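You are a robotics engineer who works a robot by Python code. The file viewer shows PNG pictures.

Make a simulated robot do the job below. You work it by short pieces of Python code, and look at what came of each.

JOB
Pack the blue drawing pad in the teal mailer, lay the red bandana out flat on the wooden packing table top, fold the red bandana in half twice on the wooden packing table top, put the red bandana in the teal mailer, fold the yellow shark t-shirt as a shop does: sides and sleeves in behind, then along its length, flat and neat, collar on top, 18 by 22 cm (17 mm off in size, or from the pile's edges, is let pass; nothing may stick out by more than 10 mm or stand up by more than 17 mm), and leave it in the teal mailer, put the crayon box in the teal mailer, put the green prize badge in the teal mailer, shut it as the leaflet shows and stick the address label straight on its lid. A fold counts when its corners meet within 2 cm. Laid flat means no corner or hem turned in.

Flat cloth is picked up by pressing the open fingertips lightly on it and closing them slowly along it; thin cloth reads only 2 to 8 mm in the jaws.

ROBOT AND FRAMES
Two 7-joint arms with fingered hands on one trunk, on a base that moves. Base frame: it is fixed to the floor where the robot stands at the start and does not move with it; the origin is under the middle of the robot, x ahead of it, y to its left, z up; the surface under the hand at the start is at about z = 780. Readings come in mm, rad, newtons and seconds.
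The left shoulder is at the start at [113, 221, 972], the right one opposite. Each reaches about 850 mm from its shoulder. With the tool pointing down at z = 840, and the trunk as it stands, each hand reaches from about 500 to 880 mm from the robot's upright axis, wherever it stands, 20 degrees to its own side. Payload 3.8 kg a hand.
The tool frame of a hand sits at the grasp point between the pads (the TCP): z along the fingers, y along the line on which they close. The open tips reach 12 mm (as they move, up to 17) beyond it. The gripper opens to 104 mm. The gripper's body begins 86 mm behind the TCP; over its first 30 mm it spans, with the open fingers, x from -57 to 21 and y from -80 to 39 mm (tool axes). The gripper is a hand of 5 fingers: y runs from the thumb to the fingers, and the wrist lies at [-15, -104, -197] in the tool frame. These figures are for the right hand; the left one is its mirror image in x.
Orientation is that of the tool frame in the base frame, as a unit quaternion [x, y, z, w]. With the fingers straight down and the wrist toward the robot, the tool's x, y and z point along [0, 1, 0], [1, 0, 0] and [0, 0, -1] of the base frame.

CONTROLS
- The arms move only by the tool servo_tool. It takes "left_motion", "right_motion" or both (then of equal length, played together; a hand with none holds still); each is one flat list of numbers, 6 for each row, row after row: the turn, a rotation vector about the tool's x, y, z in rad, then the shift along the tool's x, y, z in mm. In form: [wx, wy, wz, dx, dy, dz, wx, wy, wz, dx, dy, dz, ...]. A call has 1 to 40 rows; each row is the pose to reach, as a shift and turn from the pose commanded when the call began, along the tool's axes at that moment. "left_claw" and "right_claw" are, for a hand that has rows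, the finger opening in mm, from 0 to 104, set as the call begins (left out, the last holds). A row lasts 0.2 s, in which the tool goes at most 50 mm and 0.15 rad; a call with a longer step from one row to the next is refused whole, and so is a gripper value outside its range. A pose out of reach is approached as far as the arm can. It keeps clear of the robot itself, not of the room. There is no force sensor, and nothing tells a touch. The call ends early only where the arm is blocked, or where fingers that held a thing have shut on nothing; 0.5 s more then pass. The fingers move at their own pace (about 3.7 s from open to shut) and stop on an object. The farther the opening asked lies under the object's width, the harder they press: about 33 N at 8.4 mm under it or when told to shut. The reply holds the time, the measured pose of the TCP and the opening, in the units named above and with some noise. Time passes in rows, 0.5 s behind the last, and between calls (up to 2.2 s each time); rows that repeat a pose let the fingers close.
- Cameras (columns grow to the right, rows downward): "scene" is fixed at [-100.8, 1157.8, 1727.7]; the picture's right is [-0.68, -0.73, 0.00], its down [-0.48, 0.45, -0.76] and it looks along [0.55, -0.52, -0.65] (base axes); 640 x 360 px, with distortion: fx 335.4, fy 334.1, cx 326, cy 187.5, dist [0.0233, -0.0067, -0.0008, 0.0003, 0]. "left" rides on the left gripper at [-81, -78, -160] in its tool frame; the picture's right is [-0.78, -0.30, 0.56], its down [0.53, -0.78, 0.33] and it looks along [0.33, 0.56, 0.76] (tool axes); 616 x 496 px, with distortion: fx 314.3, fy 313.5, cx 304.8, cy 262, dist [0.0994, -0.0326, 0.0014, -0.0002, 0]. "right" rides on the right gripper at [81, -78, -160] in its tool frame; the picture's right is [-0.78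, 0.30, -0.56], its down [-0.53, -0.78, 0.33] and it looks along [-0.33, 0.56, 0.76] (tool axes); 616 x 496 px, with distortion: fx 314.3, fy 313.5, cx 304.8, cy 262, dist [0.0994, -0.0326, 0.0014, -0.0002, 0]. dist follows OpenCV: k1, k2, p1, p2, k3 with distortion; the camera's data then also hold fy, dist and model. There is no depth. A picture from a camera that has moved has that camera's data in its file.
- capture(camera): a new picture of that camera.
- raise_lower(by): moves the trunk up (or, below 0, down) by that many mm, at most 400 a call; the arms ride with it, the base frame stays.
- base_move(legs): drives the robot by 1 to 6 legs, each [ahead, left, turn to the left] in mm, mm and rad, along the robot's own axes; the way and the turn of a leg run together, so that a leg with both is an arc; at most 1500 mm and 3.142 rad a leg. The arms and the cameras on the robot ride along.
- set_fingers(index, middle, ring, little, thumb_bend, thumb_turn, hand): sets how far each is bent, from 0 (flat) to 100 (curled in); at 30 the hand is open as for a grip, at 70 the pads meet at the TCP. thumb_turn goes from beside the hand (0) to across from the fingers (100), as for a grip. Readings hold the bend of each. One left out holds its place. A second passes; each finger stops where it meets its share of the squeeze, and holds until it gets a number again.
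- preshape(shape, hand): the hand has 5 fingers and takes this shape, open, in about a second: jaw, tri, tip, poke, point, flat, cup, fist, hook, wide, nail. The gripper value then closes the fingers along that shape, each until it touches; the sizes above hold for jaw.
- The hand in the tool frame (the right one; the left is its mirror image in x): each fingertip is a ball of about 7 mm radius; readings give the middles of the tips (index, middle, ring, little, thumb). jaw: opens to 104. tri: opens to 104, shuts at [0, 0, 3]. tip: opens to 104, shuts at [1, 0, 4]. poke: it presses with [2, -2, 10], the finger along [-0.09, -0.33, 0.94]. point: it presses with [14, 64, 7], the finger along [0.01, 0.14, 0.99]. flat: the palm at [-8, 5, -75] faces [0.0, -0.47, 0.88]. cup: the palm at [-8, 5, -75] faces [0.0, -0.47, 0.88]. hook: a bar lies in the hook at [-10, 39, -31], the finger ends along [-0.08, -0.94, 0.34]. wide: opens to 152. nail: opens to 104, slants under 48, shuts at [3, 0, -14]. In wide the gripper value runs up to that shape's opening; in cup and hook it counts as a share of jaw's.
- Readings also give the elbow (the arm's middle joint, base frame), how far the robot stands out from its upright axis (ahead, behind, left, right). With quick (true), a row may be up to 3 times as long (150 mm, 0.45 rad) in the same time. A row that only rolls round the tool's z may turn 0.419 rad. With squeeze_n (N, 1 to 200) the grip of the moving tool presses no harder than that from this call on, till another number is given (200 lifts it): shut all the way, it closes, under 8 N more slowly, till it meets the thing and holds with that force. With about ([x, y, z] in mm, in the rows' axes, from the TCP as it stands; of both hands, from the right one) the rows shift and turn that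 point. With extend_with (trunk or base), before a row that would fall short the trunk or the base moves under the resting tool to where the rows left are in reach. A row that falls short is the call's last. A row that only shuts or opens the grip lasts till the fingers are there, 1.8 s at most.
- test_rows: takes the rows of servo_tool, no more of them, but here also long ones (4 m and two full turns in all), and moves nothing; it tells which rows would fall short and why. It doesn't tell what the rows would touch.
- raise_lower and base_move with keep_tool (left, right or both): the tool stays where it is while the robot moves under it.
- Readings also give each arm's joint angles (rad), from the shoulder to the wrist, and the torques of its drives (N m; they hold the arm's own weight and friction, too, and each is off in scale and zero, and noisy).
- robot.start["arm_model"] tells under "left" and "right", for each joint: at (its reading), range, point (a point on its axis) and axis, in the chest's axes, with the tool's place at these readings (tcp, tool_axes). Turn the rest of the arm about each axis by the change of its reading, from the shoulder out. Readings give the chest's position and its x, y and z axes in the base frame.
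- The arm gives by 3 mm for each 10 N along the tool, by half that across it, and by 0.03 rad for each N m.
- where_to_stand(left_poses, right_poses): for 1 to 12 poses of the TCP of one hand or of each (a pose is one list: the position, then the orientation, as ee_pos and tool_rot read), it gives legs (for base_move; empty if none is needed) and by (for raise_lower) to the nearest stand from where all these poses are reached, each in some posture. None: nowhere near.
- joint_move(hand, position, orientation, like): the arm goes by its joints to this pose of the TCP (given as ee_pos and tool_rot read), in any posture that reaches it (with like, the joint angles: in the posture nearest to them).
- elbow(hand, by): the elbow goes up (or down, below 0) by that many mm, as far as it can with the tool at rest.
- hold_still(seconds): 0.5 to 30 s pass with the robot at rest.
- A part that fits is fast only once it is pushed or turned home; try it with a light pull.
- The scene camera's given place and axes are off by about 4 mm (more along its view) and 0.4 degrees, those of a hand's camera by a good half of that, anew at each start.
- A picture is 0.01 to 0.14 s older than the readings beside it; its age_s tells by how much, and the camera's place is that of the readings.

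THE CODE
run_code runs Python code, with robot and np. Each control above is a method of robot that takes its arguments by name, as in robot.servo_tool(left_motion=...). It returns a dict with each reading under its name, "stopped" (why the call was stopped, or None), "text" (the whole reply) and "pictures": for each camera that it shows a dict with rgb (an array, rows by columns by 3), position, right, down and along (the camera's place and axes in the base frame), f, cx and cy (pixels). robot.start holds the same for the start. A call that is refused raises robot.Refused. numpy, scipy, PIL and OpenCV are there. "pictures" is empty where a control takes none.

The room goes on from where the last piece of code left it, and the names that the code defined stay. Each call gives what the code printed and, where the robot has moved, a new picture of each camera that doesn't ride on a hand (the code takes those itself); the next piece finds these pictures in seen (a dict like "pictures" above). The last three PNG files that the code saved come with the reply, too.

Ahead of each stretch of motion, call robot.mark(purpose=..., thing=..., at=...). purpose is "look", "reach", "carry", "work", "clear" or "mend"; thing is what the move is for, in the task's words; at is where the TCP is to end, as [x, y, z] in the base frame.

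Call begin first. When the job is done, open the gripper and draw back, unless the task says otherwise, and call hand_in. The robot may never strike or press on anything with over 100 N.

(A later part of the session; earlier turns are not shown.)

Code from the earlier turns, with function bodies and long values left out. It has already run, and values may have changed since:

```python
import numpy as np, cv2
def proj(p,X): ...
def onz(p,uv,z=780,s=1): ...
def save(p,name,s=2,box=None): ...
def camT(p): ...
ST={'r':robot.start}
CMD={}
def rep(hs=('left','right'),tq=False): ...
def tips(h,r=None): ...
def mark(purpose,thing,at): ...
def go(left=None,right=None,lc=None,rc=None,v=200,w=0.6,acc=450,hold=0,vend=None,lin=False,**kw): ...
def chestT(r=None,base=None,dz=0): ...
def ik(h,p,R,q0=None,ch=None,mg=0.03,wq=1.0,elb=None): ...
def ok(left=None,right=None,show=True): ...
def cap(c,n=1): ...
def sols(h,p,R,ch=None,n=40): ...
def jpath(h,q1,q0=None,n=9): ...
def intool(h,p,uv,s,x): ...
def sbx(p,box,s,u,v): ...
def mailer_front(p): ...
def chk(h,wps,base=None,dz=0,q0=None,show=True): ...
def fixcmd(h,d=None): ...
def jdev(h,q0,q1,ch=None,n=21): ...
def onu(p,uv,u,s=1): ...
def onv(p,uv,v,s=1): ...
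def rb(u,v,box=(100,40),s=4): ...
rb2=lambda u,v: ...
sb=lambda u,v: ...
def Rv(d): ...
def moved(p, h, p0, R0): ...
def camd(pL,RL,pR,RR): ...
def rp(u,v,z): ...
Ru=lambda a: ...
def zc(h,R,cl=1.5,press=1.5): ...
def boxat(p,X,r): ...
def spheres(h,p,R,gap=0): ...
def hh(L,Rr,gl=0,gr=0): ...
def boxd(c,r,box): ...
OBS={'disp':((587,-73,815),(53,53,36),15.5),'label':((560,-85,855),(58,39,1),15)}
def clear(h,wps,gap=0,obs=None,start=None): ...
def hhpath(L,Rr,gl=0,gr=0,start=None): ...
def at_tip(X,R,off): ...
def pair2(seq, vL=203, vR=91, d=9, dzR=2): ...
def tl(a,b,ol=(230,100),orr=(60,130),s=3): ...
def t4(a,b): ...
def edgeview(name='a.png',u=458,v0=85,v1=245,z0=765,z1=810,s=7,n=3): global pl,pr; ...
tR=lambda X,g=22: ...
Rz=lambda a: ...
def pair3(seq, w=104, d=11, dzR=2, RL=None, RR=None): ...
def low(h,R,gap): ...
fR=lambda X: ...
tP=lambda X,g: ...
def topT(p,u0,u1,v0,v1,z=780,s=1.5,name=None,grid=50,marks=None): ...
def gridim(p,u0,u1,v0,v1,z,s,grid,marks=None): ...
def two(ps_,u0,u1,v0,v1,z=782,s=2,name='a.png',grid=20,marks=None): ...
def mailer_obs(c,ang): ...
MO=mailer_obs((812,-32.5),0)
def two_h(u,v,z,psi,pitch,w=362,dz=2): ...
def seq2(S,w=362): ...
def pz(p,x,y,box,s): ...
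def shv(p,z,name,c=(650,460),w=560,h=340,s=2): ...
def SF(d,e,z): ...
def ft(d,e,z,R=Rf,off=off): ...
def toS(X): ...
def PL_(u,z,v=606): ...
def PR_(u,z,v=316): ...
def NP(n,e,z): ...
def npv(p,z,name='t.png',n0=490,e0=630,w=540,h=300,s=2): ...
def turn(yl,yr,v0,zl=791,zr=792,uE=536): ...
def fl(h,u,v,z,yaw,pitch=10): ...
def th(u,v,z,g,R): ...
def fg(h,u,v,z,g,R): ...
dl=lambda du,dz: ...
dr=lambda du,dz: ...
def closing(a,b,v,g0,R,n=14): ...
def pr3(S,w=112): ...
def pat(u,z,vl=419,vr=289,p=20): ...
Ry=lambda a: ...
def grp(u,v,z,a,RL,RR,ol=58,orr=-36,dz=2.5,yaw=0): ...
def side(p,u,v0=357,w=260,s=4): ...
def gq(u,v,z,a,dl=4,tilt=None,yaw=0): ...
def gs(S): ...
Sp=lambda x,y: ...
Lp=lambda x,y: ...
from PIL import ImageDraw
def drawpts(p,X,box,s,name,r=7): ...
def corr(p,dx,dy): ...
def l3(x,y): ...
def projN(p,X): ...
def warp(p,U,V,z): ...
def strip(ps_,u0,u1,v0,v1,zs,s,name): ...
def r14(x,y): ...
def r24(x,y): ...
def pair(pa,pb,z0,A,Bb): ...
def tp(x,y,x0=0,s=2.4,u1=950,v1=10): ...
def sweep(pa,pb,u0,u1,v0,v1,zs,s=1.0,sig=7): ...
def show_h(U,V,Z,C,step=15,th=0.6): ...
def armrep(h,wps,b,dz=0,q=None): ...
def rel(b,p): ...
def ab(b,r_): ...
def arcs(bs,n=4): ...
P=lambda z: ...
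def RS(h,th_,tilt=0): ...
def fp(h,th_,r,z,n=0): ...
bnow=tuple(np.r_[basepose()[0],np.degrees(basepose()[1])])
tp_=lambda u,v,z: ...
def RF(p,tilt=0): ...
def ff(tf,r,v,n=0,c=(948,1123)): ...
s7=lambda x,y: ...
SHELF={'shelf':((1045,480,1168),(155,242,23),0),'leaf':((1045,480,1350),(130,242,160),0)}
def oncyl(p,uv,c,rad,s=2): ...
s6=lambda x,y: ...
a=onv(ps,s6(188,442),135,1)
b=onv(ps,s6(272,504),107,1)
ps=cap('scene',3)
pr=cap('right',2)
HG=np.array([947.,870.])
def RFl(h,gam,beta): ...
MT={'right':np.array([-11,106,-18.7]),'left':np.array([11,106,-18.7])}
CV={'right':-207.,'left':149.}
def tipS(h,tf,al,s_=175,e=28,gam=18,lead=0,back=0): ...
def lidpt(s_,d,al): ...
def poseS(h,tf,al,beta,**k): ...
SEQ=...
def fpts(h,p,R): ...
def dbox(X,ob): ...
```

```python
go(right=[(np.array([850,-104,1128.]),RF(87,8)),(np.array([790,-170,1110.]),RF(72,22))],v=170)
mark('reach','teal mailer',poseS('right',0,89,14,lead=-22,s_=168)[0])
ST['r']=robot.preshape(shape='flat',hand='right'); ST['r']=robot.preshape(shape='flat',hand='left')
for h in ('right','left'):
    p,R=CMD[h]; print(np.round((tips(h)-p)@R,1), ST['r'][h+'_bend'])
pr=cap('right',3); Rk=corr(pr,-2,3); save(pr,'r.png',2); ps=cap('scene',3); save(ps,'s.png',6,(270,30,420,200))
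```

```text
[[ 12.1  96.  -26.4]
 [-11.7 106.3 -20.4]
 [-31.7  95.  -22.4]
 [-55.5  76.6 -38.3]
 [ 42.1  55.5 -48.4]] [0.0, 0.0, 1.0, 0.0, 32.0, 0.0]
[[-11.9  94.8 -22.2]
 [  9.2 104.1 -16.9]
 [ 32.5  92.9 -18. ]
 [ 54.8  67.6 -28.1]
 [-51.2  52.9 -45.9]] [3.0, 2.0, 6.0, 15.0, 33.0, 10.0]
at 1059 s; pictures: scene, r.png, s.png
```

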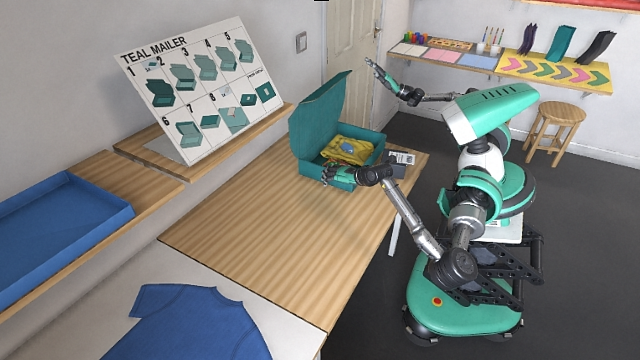

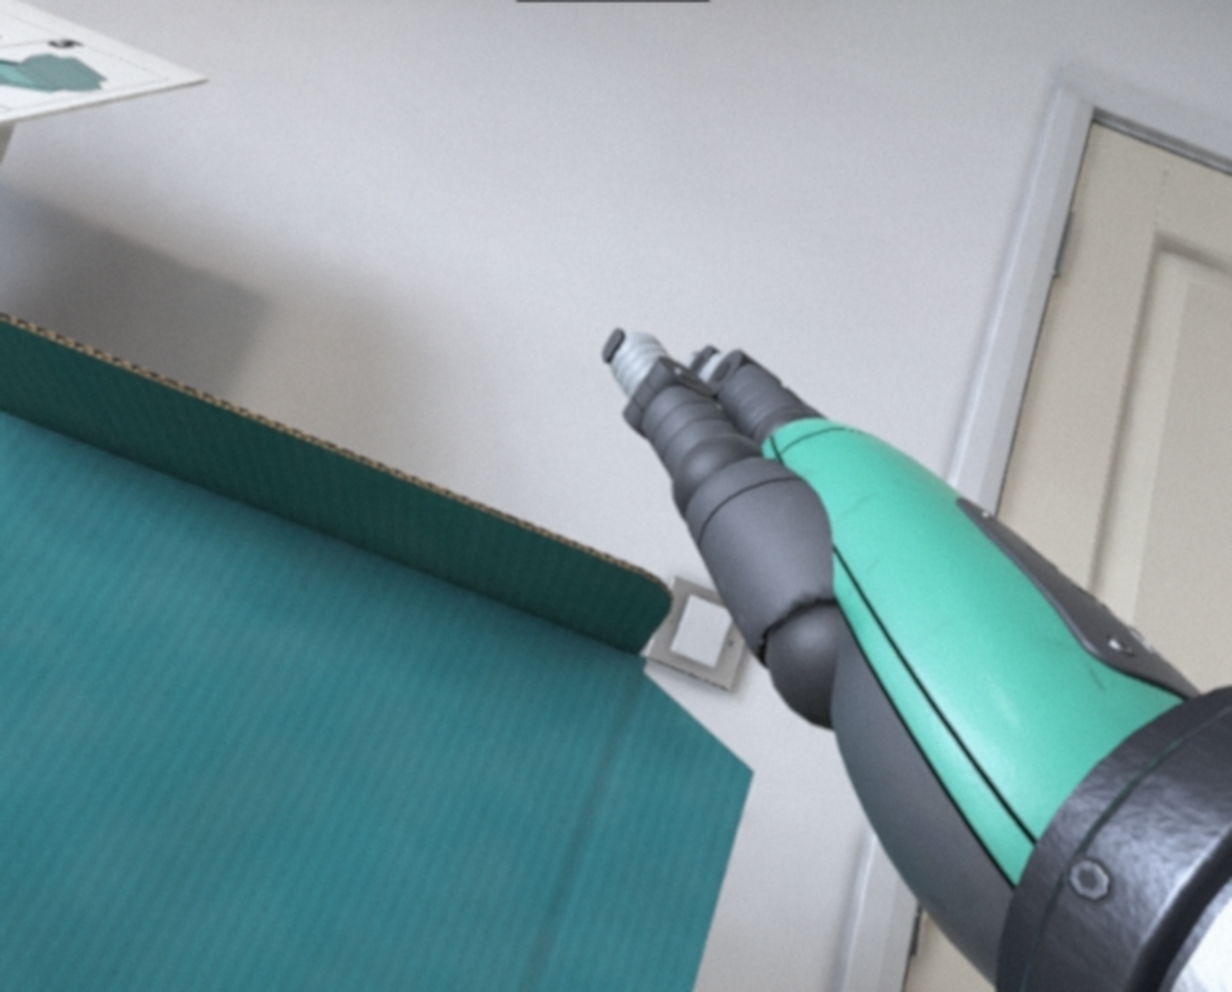

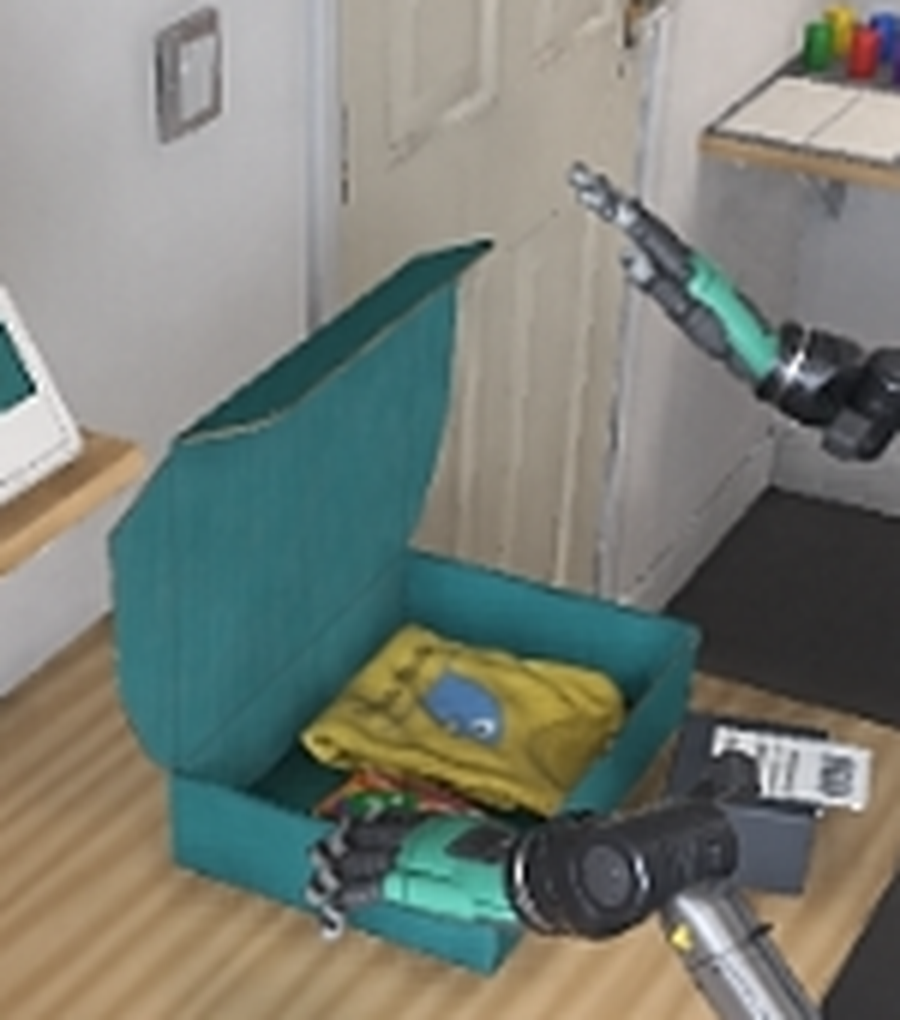

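```python
MT={'right':np.array([-11.7,106.3,-20.4]),'left':np.array([11.7,106.3,-20.4])}
def fpts(h,p,R):
    m=1 if h=='right' else -1
    P={'cam':([81*m,-78,-160],32),'wrist':([-15*m,-104,-197],50),'thumb':([42*m,55,-48],9),'thumb2':([38*m,20,-66],13),'knuck':([10*m,25,-80],16),'little':([-55*m,77,-38],8),'idx':([12*m,96,-26],8),'mid':([-12*m,106,-20],8),'ring':([-32*m,95,-22],8),'back':([-15*m,-30,-125],45)}
    return {k:(p+R@np.array(v[0],float),v[1]) for k,v in P.items()}
S_=170
PR={h:poseS(h,0,89,14,lead=-20,s_=S_) for h in ('left','right')}
from scipy.spatial.transform import Rotation as SR, Slerp
def mix(A,B_,s): return SR.as_matrix(Slerp([0,1],SR.from_matrix([A,B_]))(s))
Rw=[(np.array([800,-245,1085.]),mix(CMD['right'][1],PR['right'][1],0.6)),(PR['right'][0]+[-45,-25,5],mix(CMD['right'][1],PR['right'][1],0.95)),PR['right']]
Lw=[(np.array([750,270,1000.]),mix(CMD['left'][1],PR['left'][1],0.6)),(PR['left'][0]+[-45,25,-5],mix(CMD['left'][1],PR['left'][1],0.95)),PR['left']]
obs={**SHELF,**OBS,**{k:MO[k] for k in ('wl','wr','front','back','flapL','flapR')},'ffl':((905,-30,1142),(38,172,18),0)}
def fclear(h,W,obs,n=8):
    prev=CMD[h]; best=[]
    for p,R in W:
        for s in np.linspace(0,1,n):
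            pts=fpts(h,prev[0]*(1-s)+p*s,mix(prev[1],R,s)); best.append(min((round(dbox(X,o)-r_),k,nm) for k,(X,r_) in pts.items() for nm,o in obs.items()))
        prev=(p,R)
    return sorted(best)[:3]
print(fclear('right',Rw,obs),fclear('left',Lw,obs)); ok(left=Lw,right=Rw)
```

```text
[(11, 'ring', 'flapR'), (14, 'ring', 'flapR'), (18, 'idx', 'flapR')] [(13, 'ring', 'flapL'), (15, 'ring', 'flapL'), (19, 'ring', 'flapL')]
at 1059 s; pictures: scene
```

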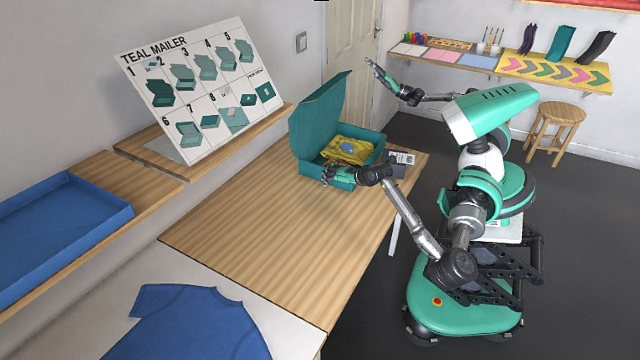

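```python
go(left=Lw,right=Rw,v=200,w=0.65); rep()
for h in ('right','left'): print(tips(h))
pr=cap('right',3); pl=cap('left',3); Rk=corr(pr,-2,3); Lk=corr(pl,-2.5,-1); save(pr,'r.png',2); save(pl,'l.png',2); ps=cap('scene',3); save(ps,'s.png',6,(260,30,410,200))
```

```text
t=1063.7 stop=None base [140.8 -14.3] 3.8 chest z 984.1
  left [ 877.5  198.8 1072.5] err [-0.4 -0.7  0.6] ypr [ 70.7 -59.8 -76. ] dR 0.3 gap 96.0 elbow [ 427.4  431.4 1016. ]
  right [ 877.8 -258.1 1072.1] err [-0.1 -0.6  0.2] ypr [-72.  -61.2  76. ] dR 0.1 gap 96.0 elbow [ 426.1 -477.1 1011. ]
[[ 968.2 -300.6 1066.9]
 [ 973.5 -298.5 1040.9]
 [ 959.6 -302.6 1023.6]
 [ 931.9 -313.6 1006.9]
 [ 932.  -312.4 1104.6]]
[[ 967.7  241.8 1066.6]
 [ 973.   239.8 1041.5]
 [ 958.3  243.8 1023.2]
 [ 930.9  253.  1008.1]
 [ 932.6  253.1 1107. ]]
at 1064 s; pictures: scene, r.png, l.png, s.png
```

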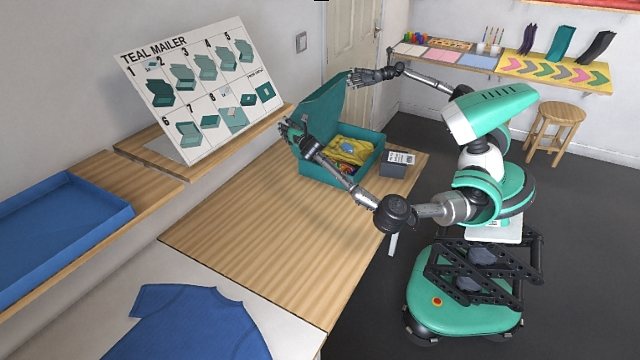

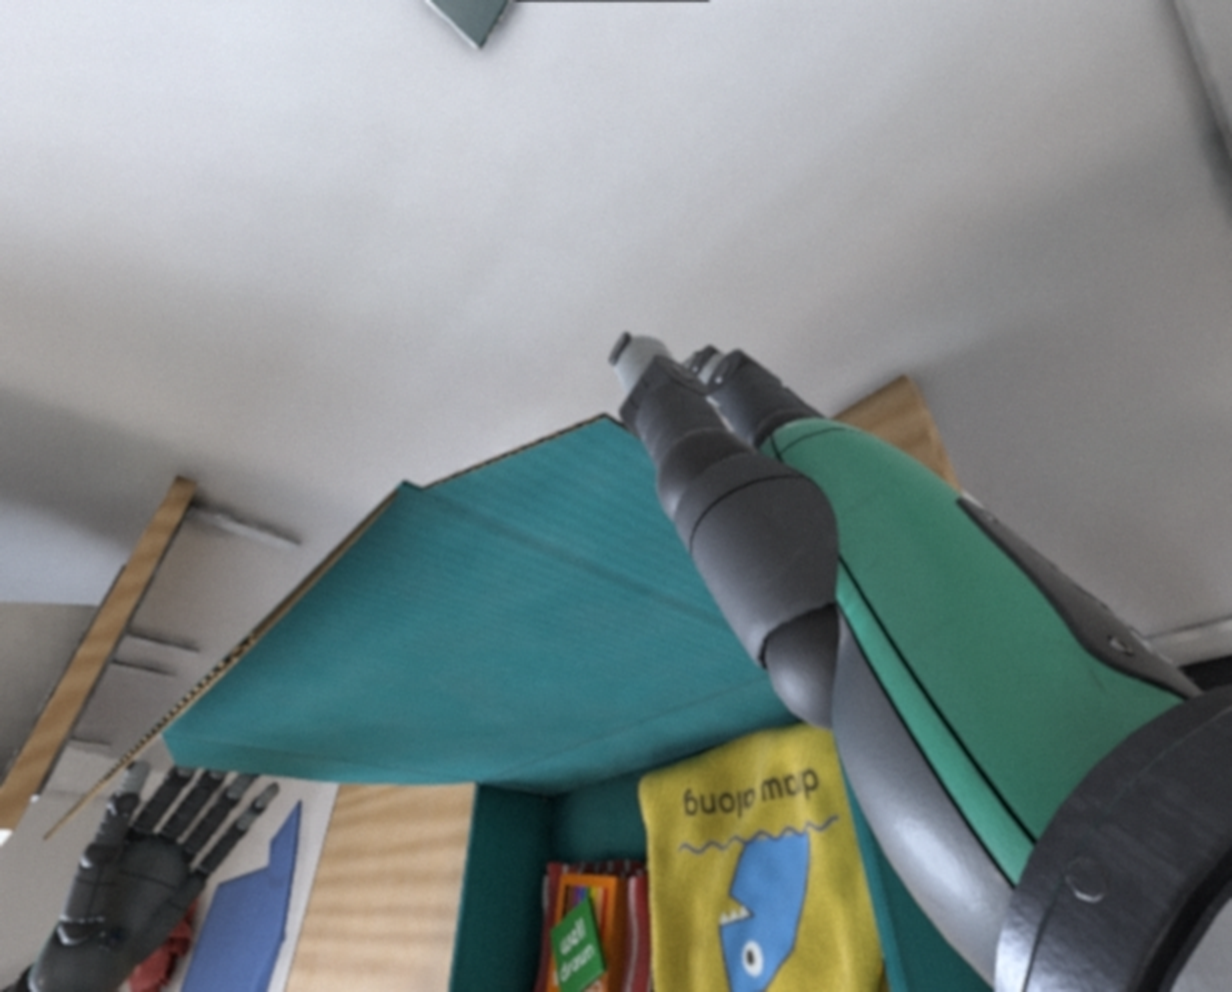

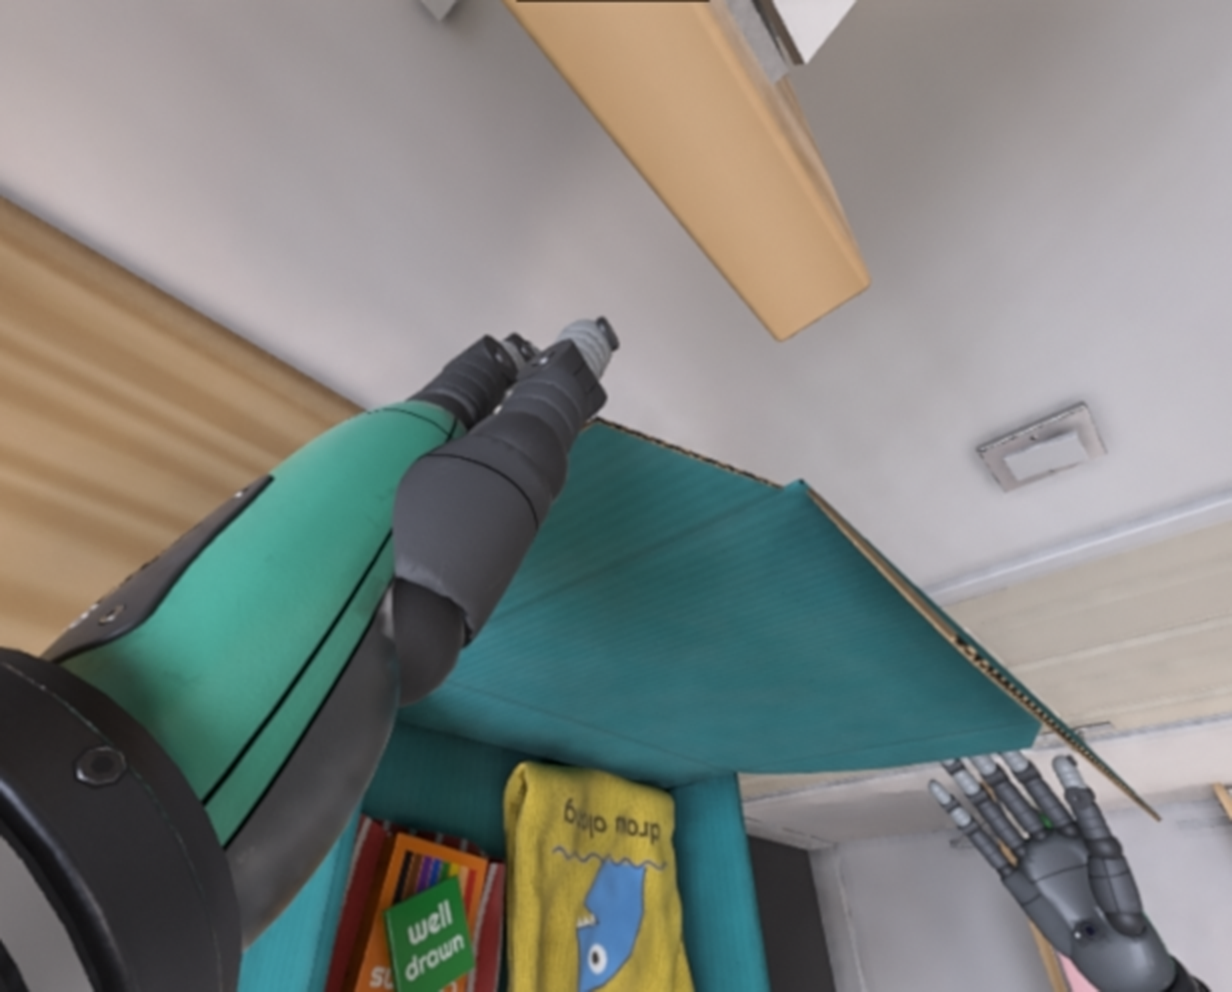

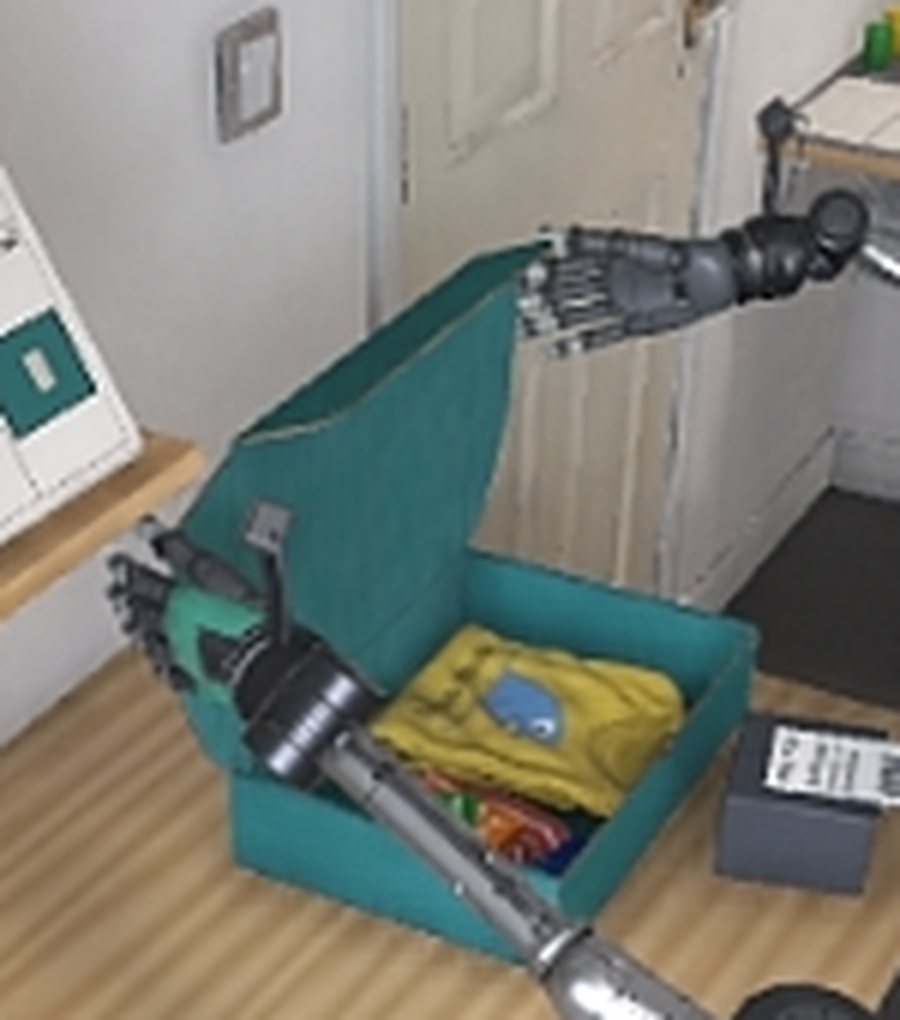

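```python
ps=cap('scene'); pl=cap('left'); pr=cap('right')
save(ps,'s.png',4,(270,30,500,220)); save(pl,'l.png',2); save(pr,'r.png',2)
rep()
print(CMD)
import inspect
```

```text
t=1063.7 stop=None base [140.8 -14.3] 3.8 chest z 984.1
  left [ 877.5  198.8 1072.5] err [-0.4 -0.7  0.6] ypr [ 70.7 -59.8 -76. ] dR 0.3 gap 96.0 elbow [ 427.4  431.4 1016. ]
  right [ 877.8 -258.1 1072.1] err [-0.1 -0.6  0.2] ypr [-72.  -61.2  76. ] dR 0.1 gap 96.0 elbow [ 426.1 -477.1 1011. ]
{'left': (array([ 877.9,  199.5, 1071.9]), array([[-0.2,  1. ,  0.2],
       [ 0.1,  0.2, -1. ],
       [-1. , -0.2, -0.1]])), 'right': (array([ 877.9, -257.5, 1071.9]), array([[ 0.2,  1. ,  0.2],
       [ 0.1, -0.2,  1. ],
       [ 1. , -0.2, -0.1]]))}
at 1064 s; pictures: s.png, l.png, r.png
```

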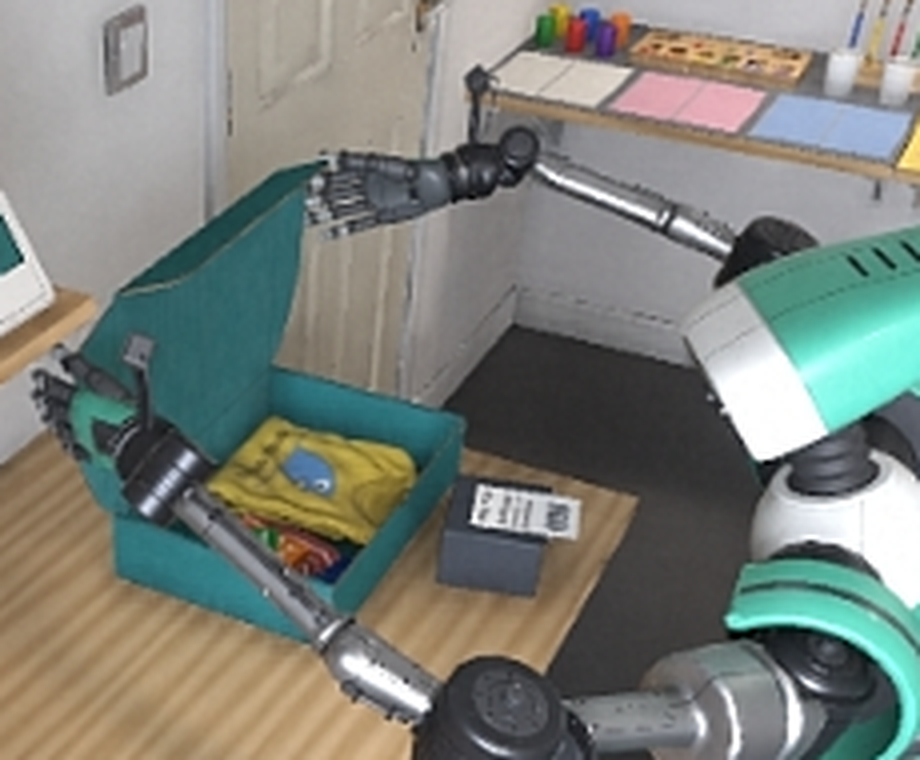

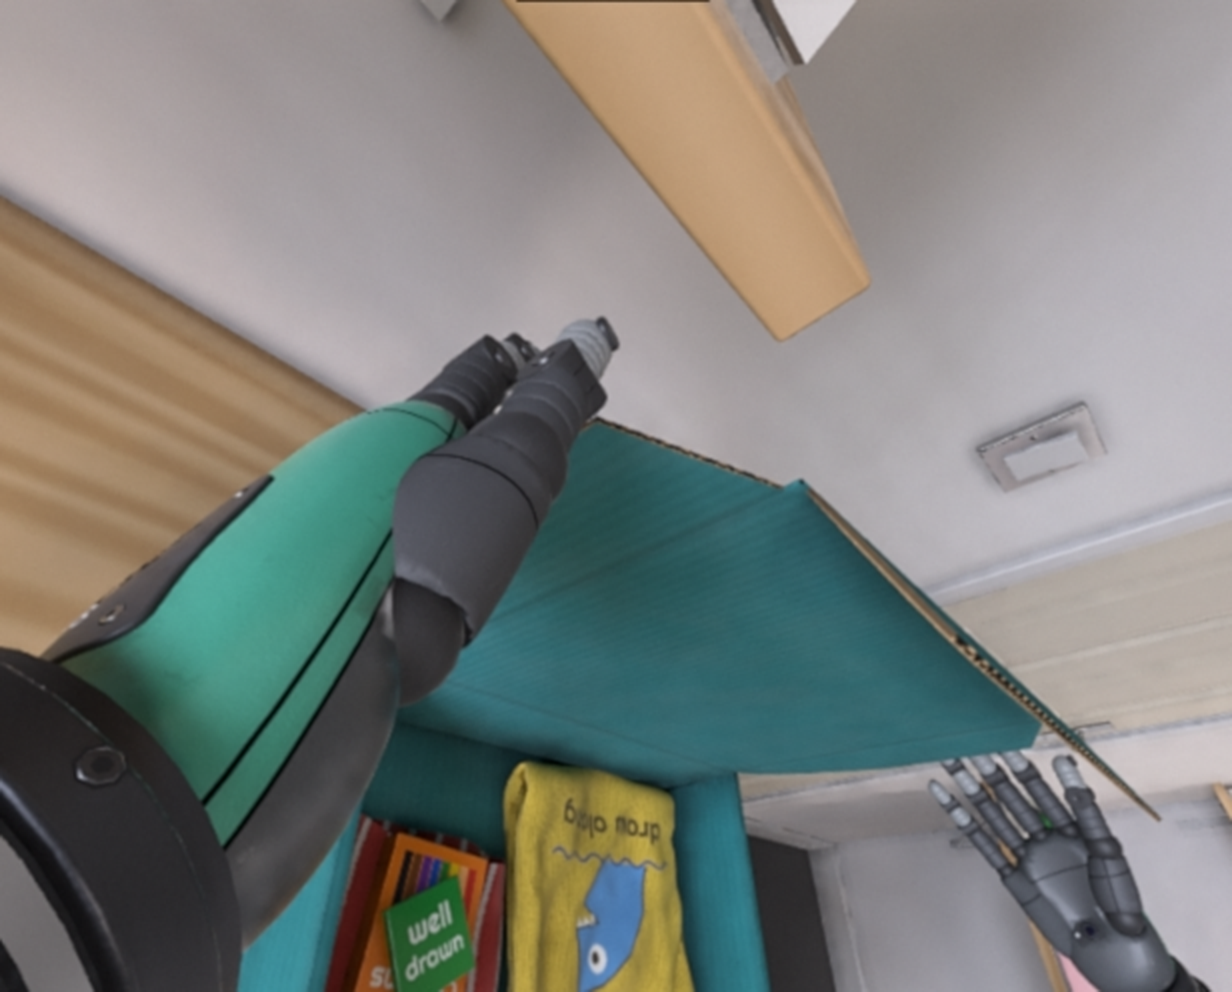

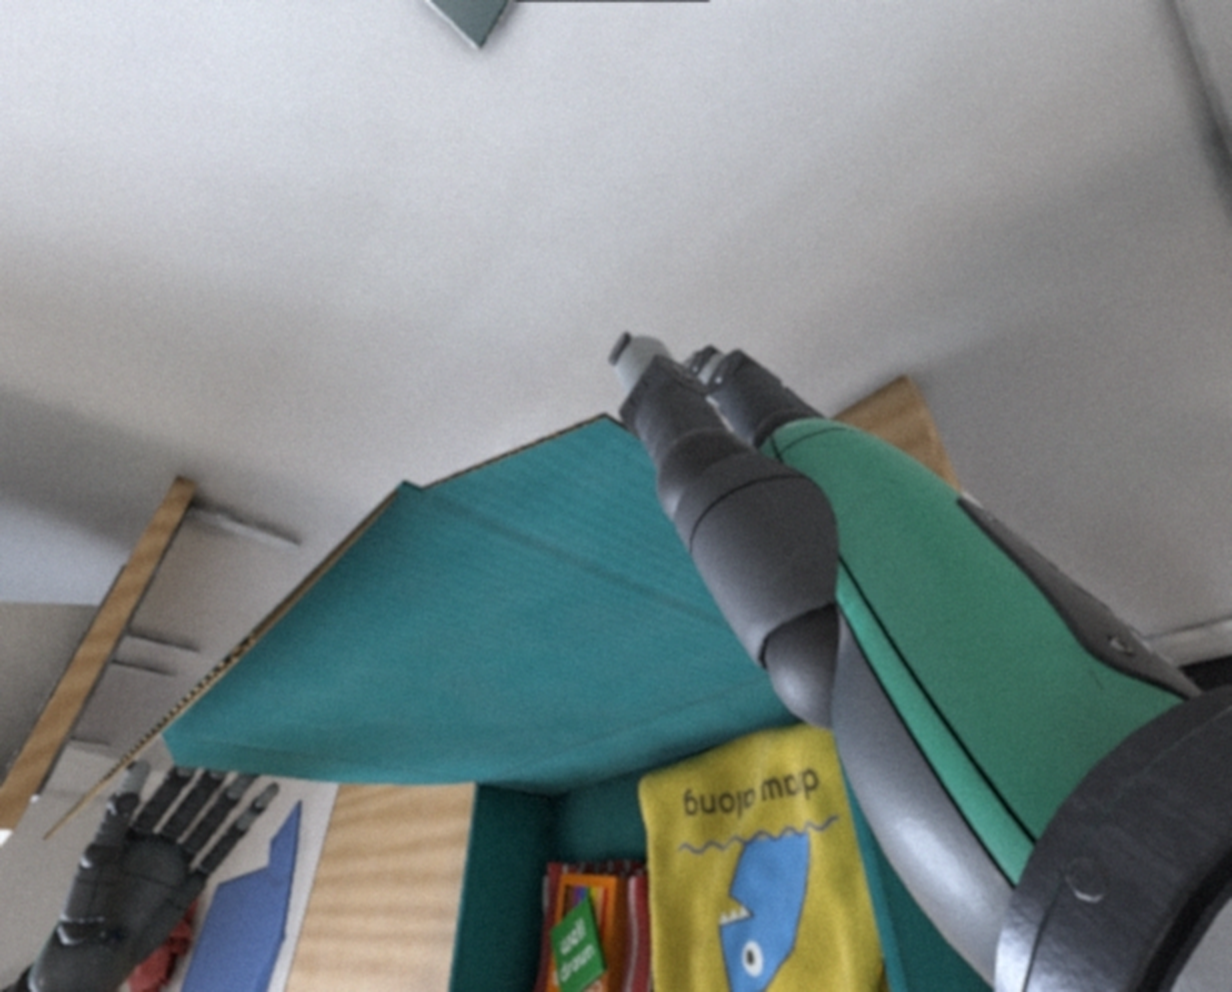

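```python
seq=[(0,89,14,0),(12,88.5,15,1),(25,88,16,1),(38,88,18,2),(50,88,20,3)]
WL=[poseS('left',a,b,c,lead=d,s_=170) for a,b,c,d in seq]; WR=[poseS('right',a,b,c,lead=d,s_=170) for a,b,c,d in seq]
for h,W in (('left',WL),('right',WR)):
    print([np.round(p+R@MT[h],1) for p,R in W])
ok(WL,WR)
mark('work','teal mailer',WR[-1][0])
go(WL,WR,v=45,w=0.4)
rep(tq=True)
print(tips('left')); print(tips('right'))
pl=cap('left'); pr=cap('right'); ps=cap('scene')
save(ps,'s.png',4,(270,30,500,220)); save(pl,'l.png',2); save(pr,'r.png',2)
```

```text
[array([ 973.3,  221.4, 1040.5]), array([ 956.6,  218.8, 1040.3]), array([ 939.5,  213.6, 1039.8]), array([ 925.4,  204. , 1039.3]), array([ 914.4,  192.4, 1039. ])]
[array([ 973.3, -279.4, 1040.5]), array([ 956.6, -276.8, 1040.3]), array([ 939.5, -271.6, 1039.8]), array([ 925.4, -262. , 1039.3]), array([ 914.4, -250.4, 1039. ])]
t=1066.4 stop=None base [140.7 -14.3] 3.8 chest z 985.1
  left [ 822.3  153.2 1079.6] err [-0.2  4.   1.2] ypr [ 72.  -59.8 -69.7] dR 1.2 gap 0.0 elbow [ 394.   448.3 1044.1]
     q [2.38, 1.0, -1.69, 1.55, 2.19, -0.62, 1.32] tq [13.47, -7.96, 8.25, 1.19, 0.73, 0.85, -0.29] bend [0.0, 0.0, 0.0, 4.0, 70.0, 0.0]
  right [ 823.3 -212.5 1078.5] err [ 0.7 -5.2  0.1] ypr [-71.5 -59.2  70. ] dR 1.3 gap 0.0 elbow [ 395.8 -492.7 1020. ]
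     q [2.39, 1.25, -1.65, 1.63, 2.14, -0.7, 1.31] tq [10.35, -7.98, 9.13, 2.32, 1.02, 0.97, -0.06] bend [0.0, 1.0, 1.0, 0.0, 70.0, 0.0]
[[ 911.3  199.5 1066.4]
 [ 914.3  197.2 1041.9]
 [ 898.   203.6 1024. ]
 [ 865.9  208.  1012.4]
 [ 879.7  207.5 1110.1]]
[[ 911.9 -256.  1065.6]
 [ 913.4 -255.6 1041.8]
 [ 898.4 -260.2 1022.8]
 [ 869.6 -271.9 1010.8]
 [ 879.3 -266.7 1107.9]]
at 1067 s; pictures: scene, s.png, l.png, r.png
```

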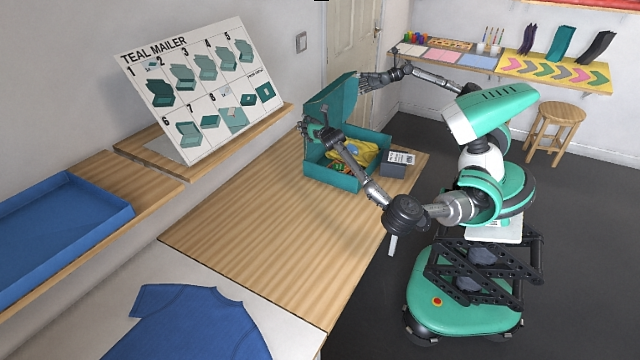

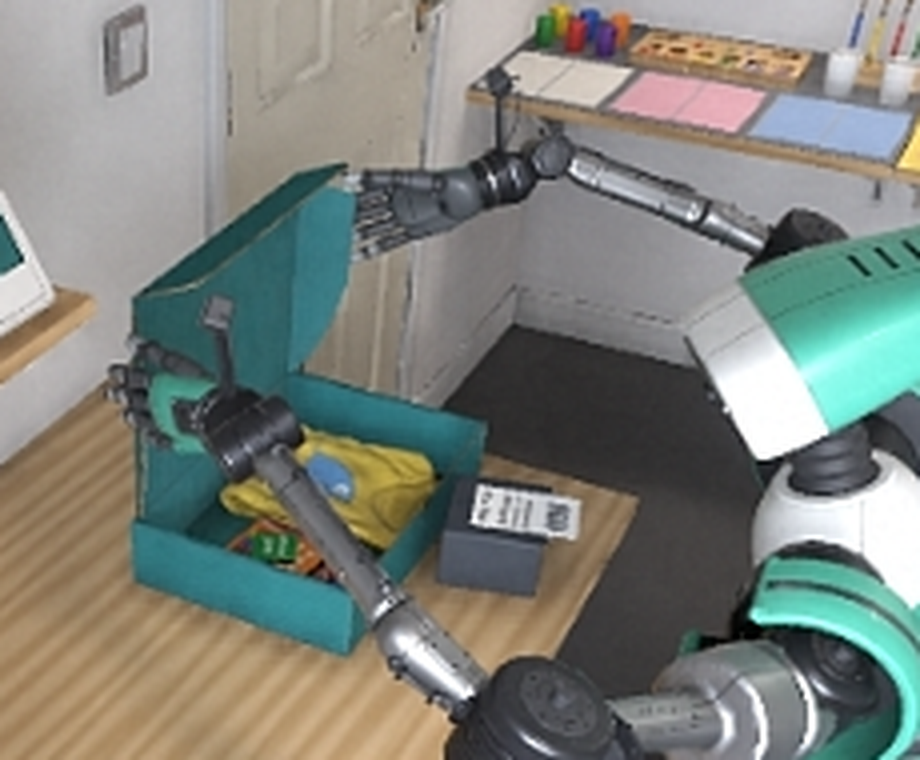

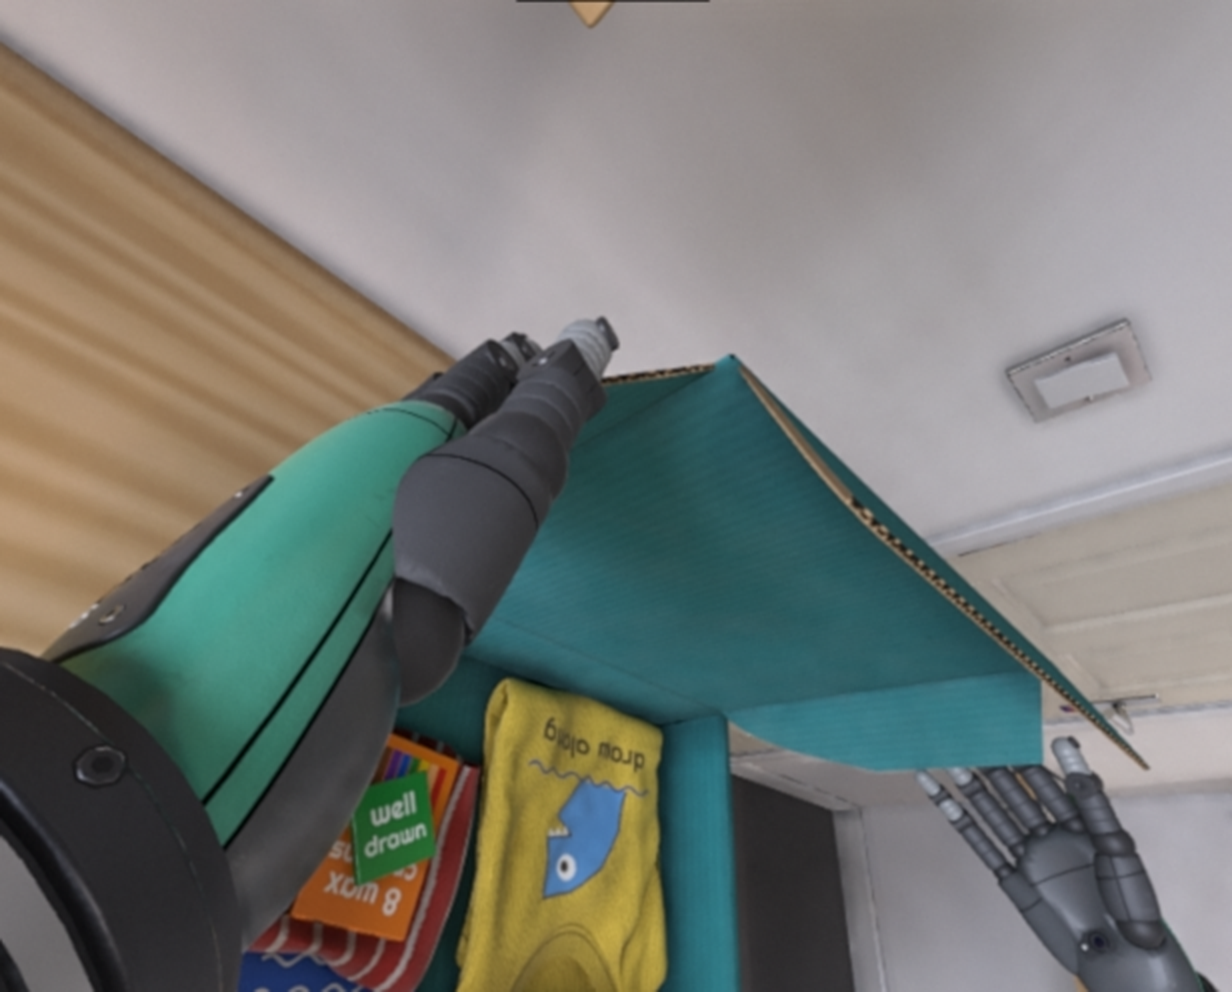

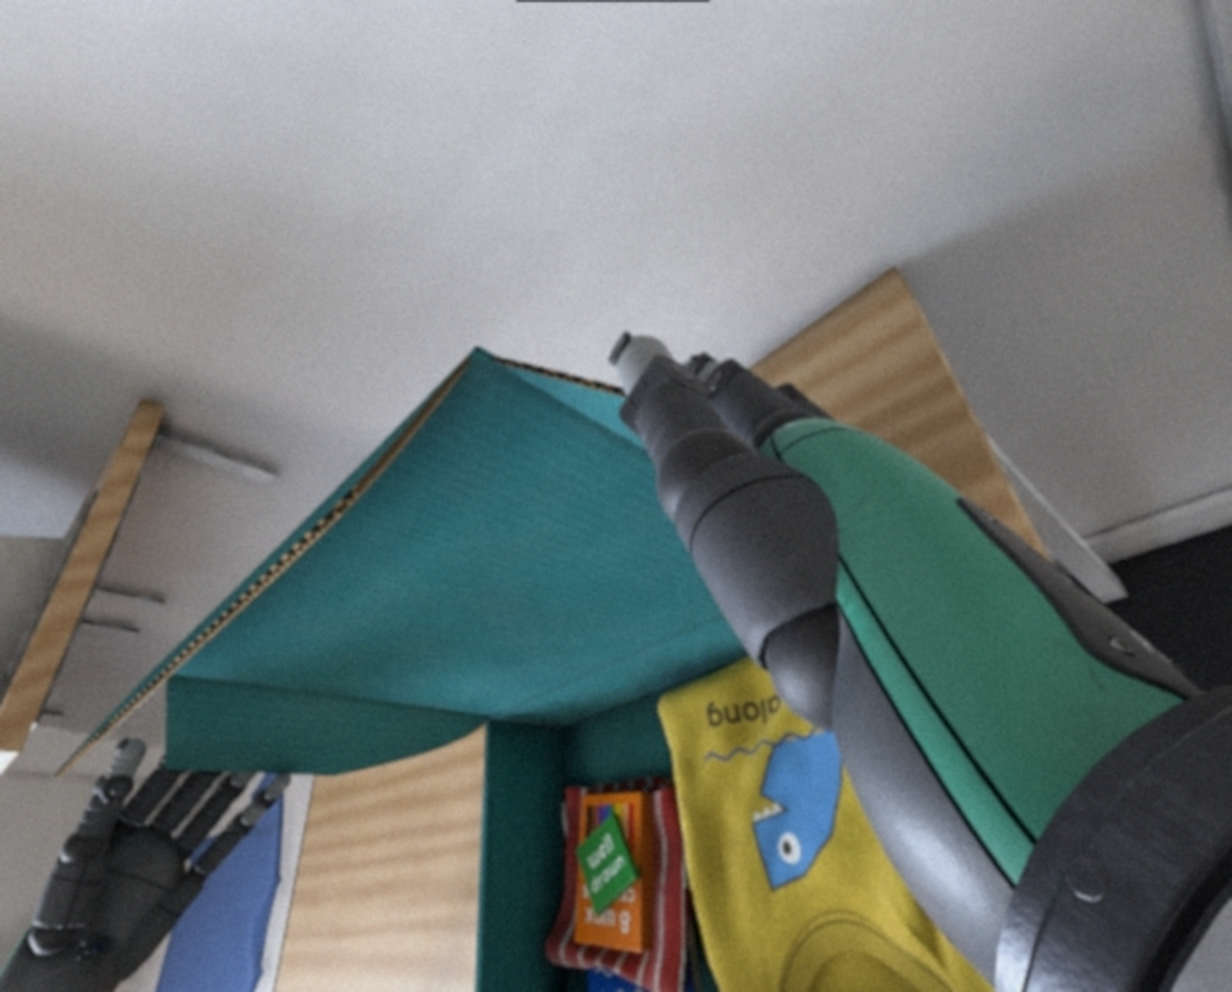

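```python
save(ps,'s.png',8,(285,60,425,200))
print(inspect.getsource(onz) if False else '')
import PIL.Image as Image
# overlay of the model box at the old pose
def ov(p,pts,name,s=2,box=None,segs=None):
    save(p,name,s,box) if box else save(p,name,s)
    im=Image.open(name).convert('RGB'); d=ImageDraw.Draw(im); c=camT(p); o=np.array(box[:2]) if box else np.zeros(2)
    for P in pts:
        P=np.array(P,float); Q=[]
        for a,b in zip(P[:-1],P[1:]):
            Q+= [a+(b-a)*t for t in np.linspace(0,1,12)]
        uv=(np.array(proj(c,np.array(Q))).reshape(-1,2)-o+.5)*s
        d.line([tuple(x) for x in uv],fill=(255,0,0),width=1)
    im.save(name)
def boxm(du=0,dv=0,al=88.5,tl=0,tr=0,tf=68,yaw=0):
    L=[]
    L.append([(684,-217,867),(684,157,867),(949,157,867),(949,-217,867),(684,-217,867)])
    L.append([(684,-217,780),(684,157,780),(949,157,780)])
    L.append([(684,157,780),(684,157,867)]); L.append([(684,-217,780),(684,-217,867)]); L.append([(949,157,780),(949,157,867)])
    L.append([(690,-205,867),(690,145,867),(945,145,867),(945,-205,867),(690,-205,867)])
    def lp(s_,d,v): q=lidpt(s_,d,al); return (q[0],v,q[1])
    L.append([lp(0,0,-205),lp(258,0,-205),lp(258,0,146),lp(0,0,146)])
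    for v0,sg,t in ((-205,-1,tr),(146,1,tl)):
        t=np.radians(t); f=lambda s_,r: lp(s_,r*np.sin(t),v0+sg*r*np.cos(t))
        L.append([f(5,0),f(60,55),f(110,73),f(235,73),f(252,0)])
    t=np.radians(tf); L.append([lp(258,0,-200),lp(258+75*np.cos(t),75*np.sin(t),-200),lp(258+75*np.cos(t),75*np.sin(t),137),lp(258,0,137)])
    c,s=np.cos(np.radians(yaw)),np.sin(np.radians(yaw)); out=[]
    for P in L:
        P=np.array(P,float); x=P[:,0]-816; y=P[:,1]+30
        out.append(np.c_[816+c*x-s*y+du,-30+s*x+c*y+dv,P[:,2]])
    return out
M=boxm(-22,0,88,40,40)
ov(ps,M,'s.png',8,(285,60,425,200)); ov(corr(pl,-2.5,3.7),M,'l.png'); ov(corr(pr,-2,3),M,'r.png')
```

```text
at 1067 s; pictures: s.png, l.png, r.png
```

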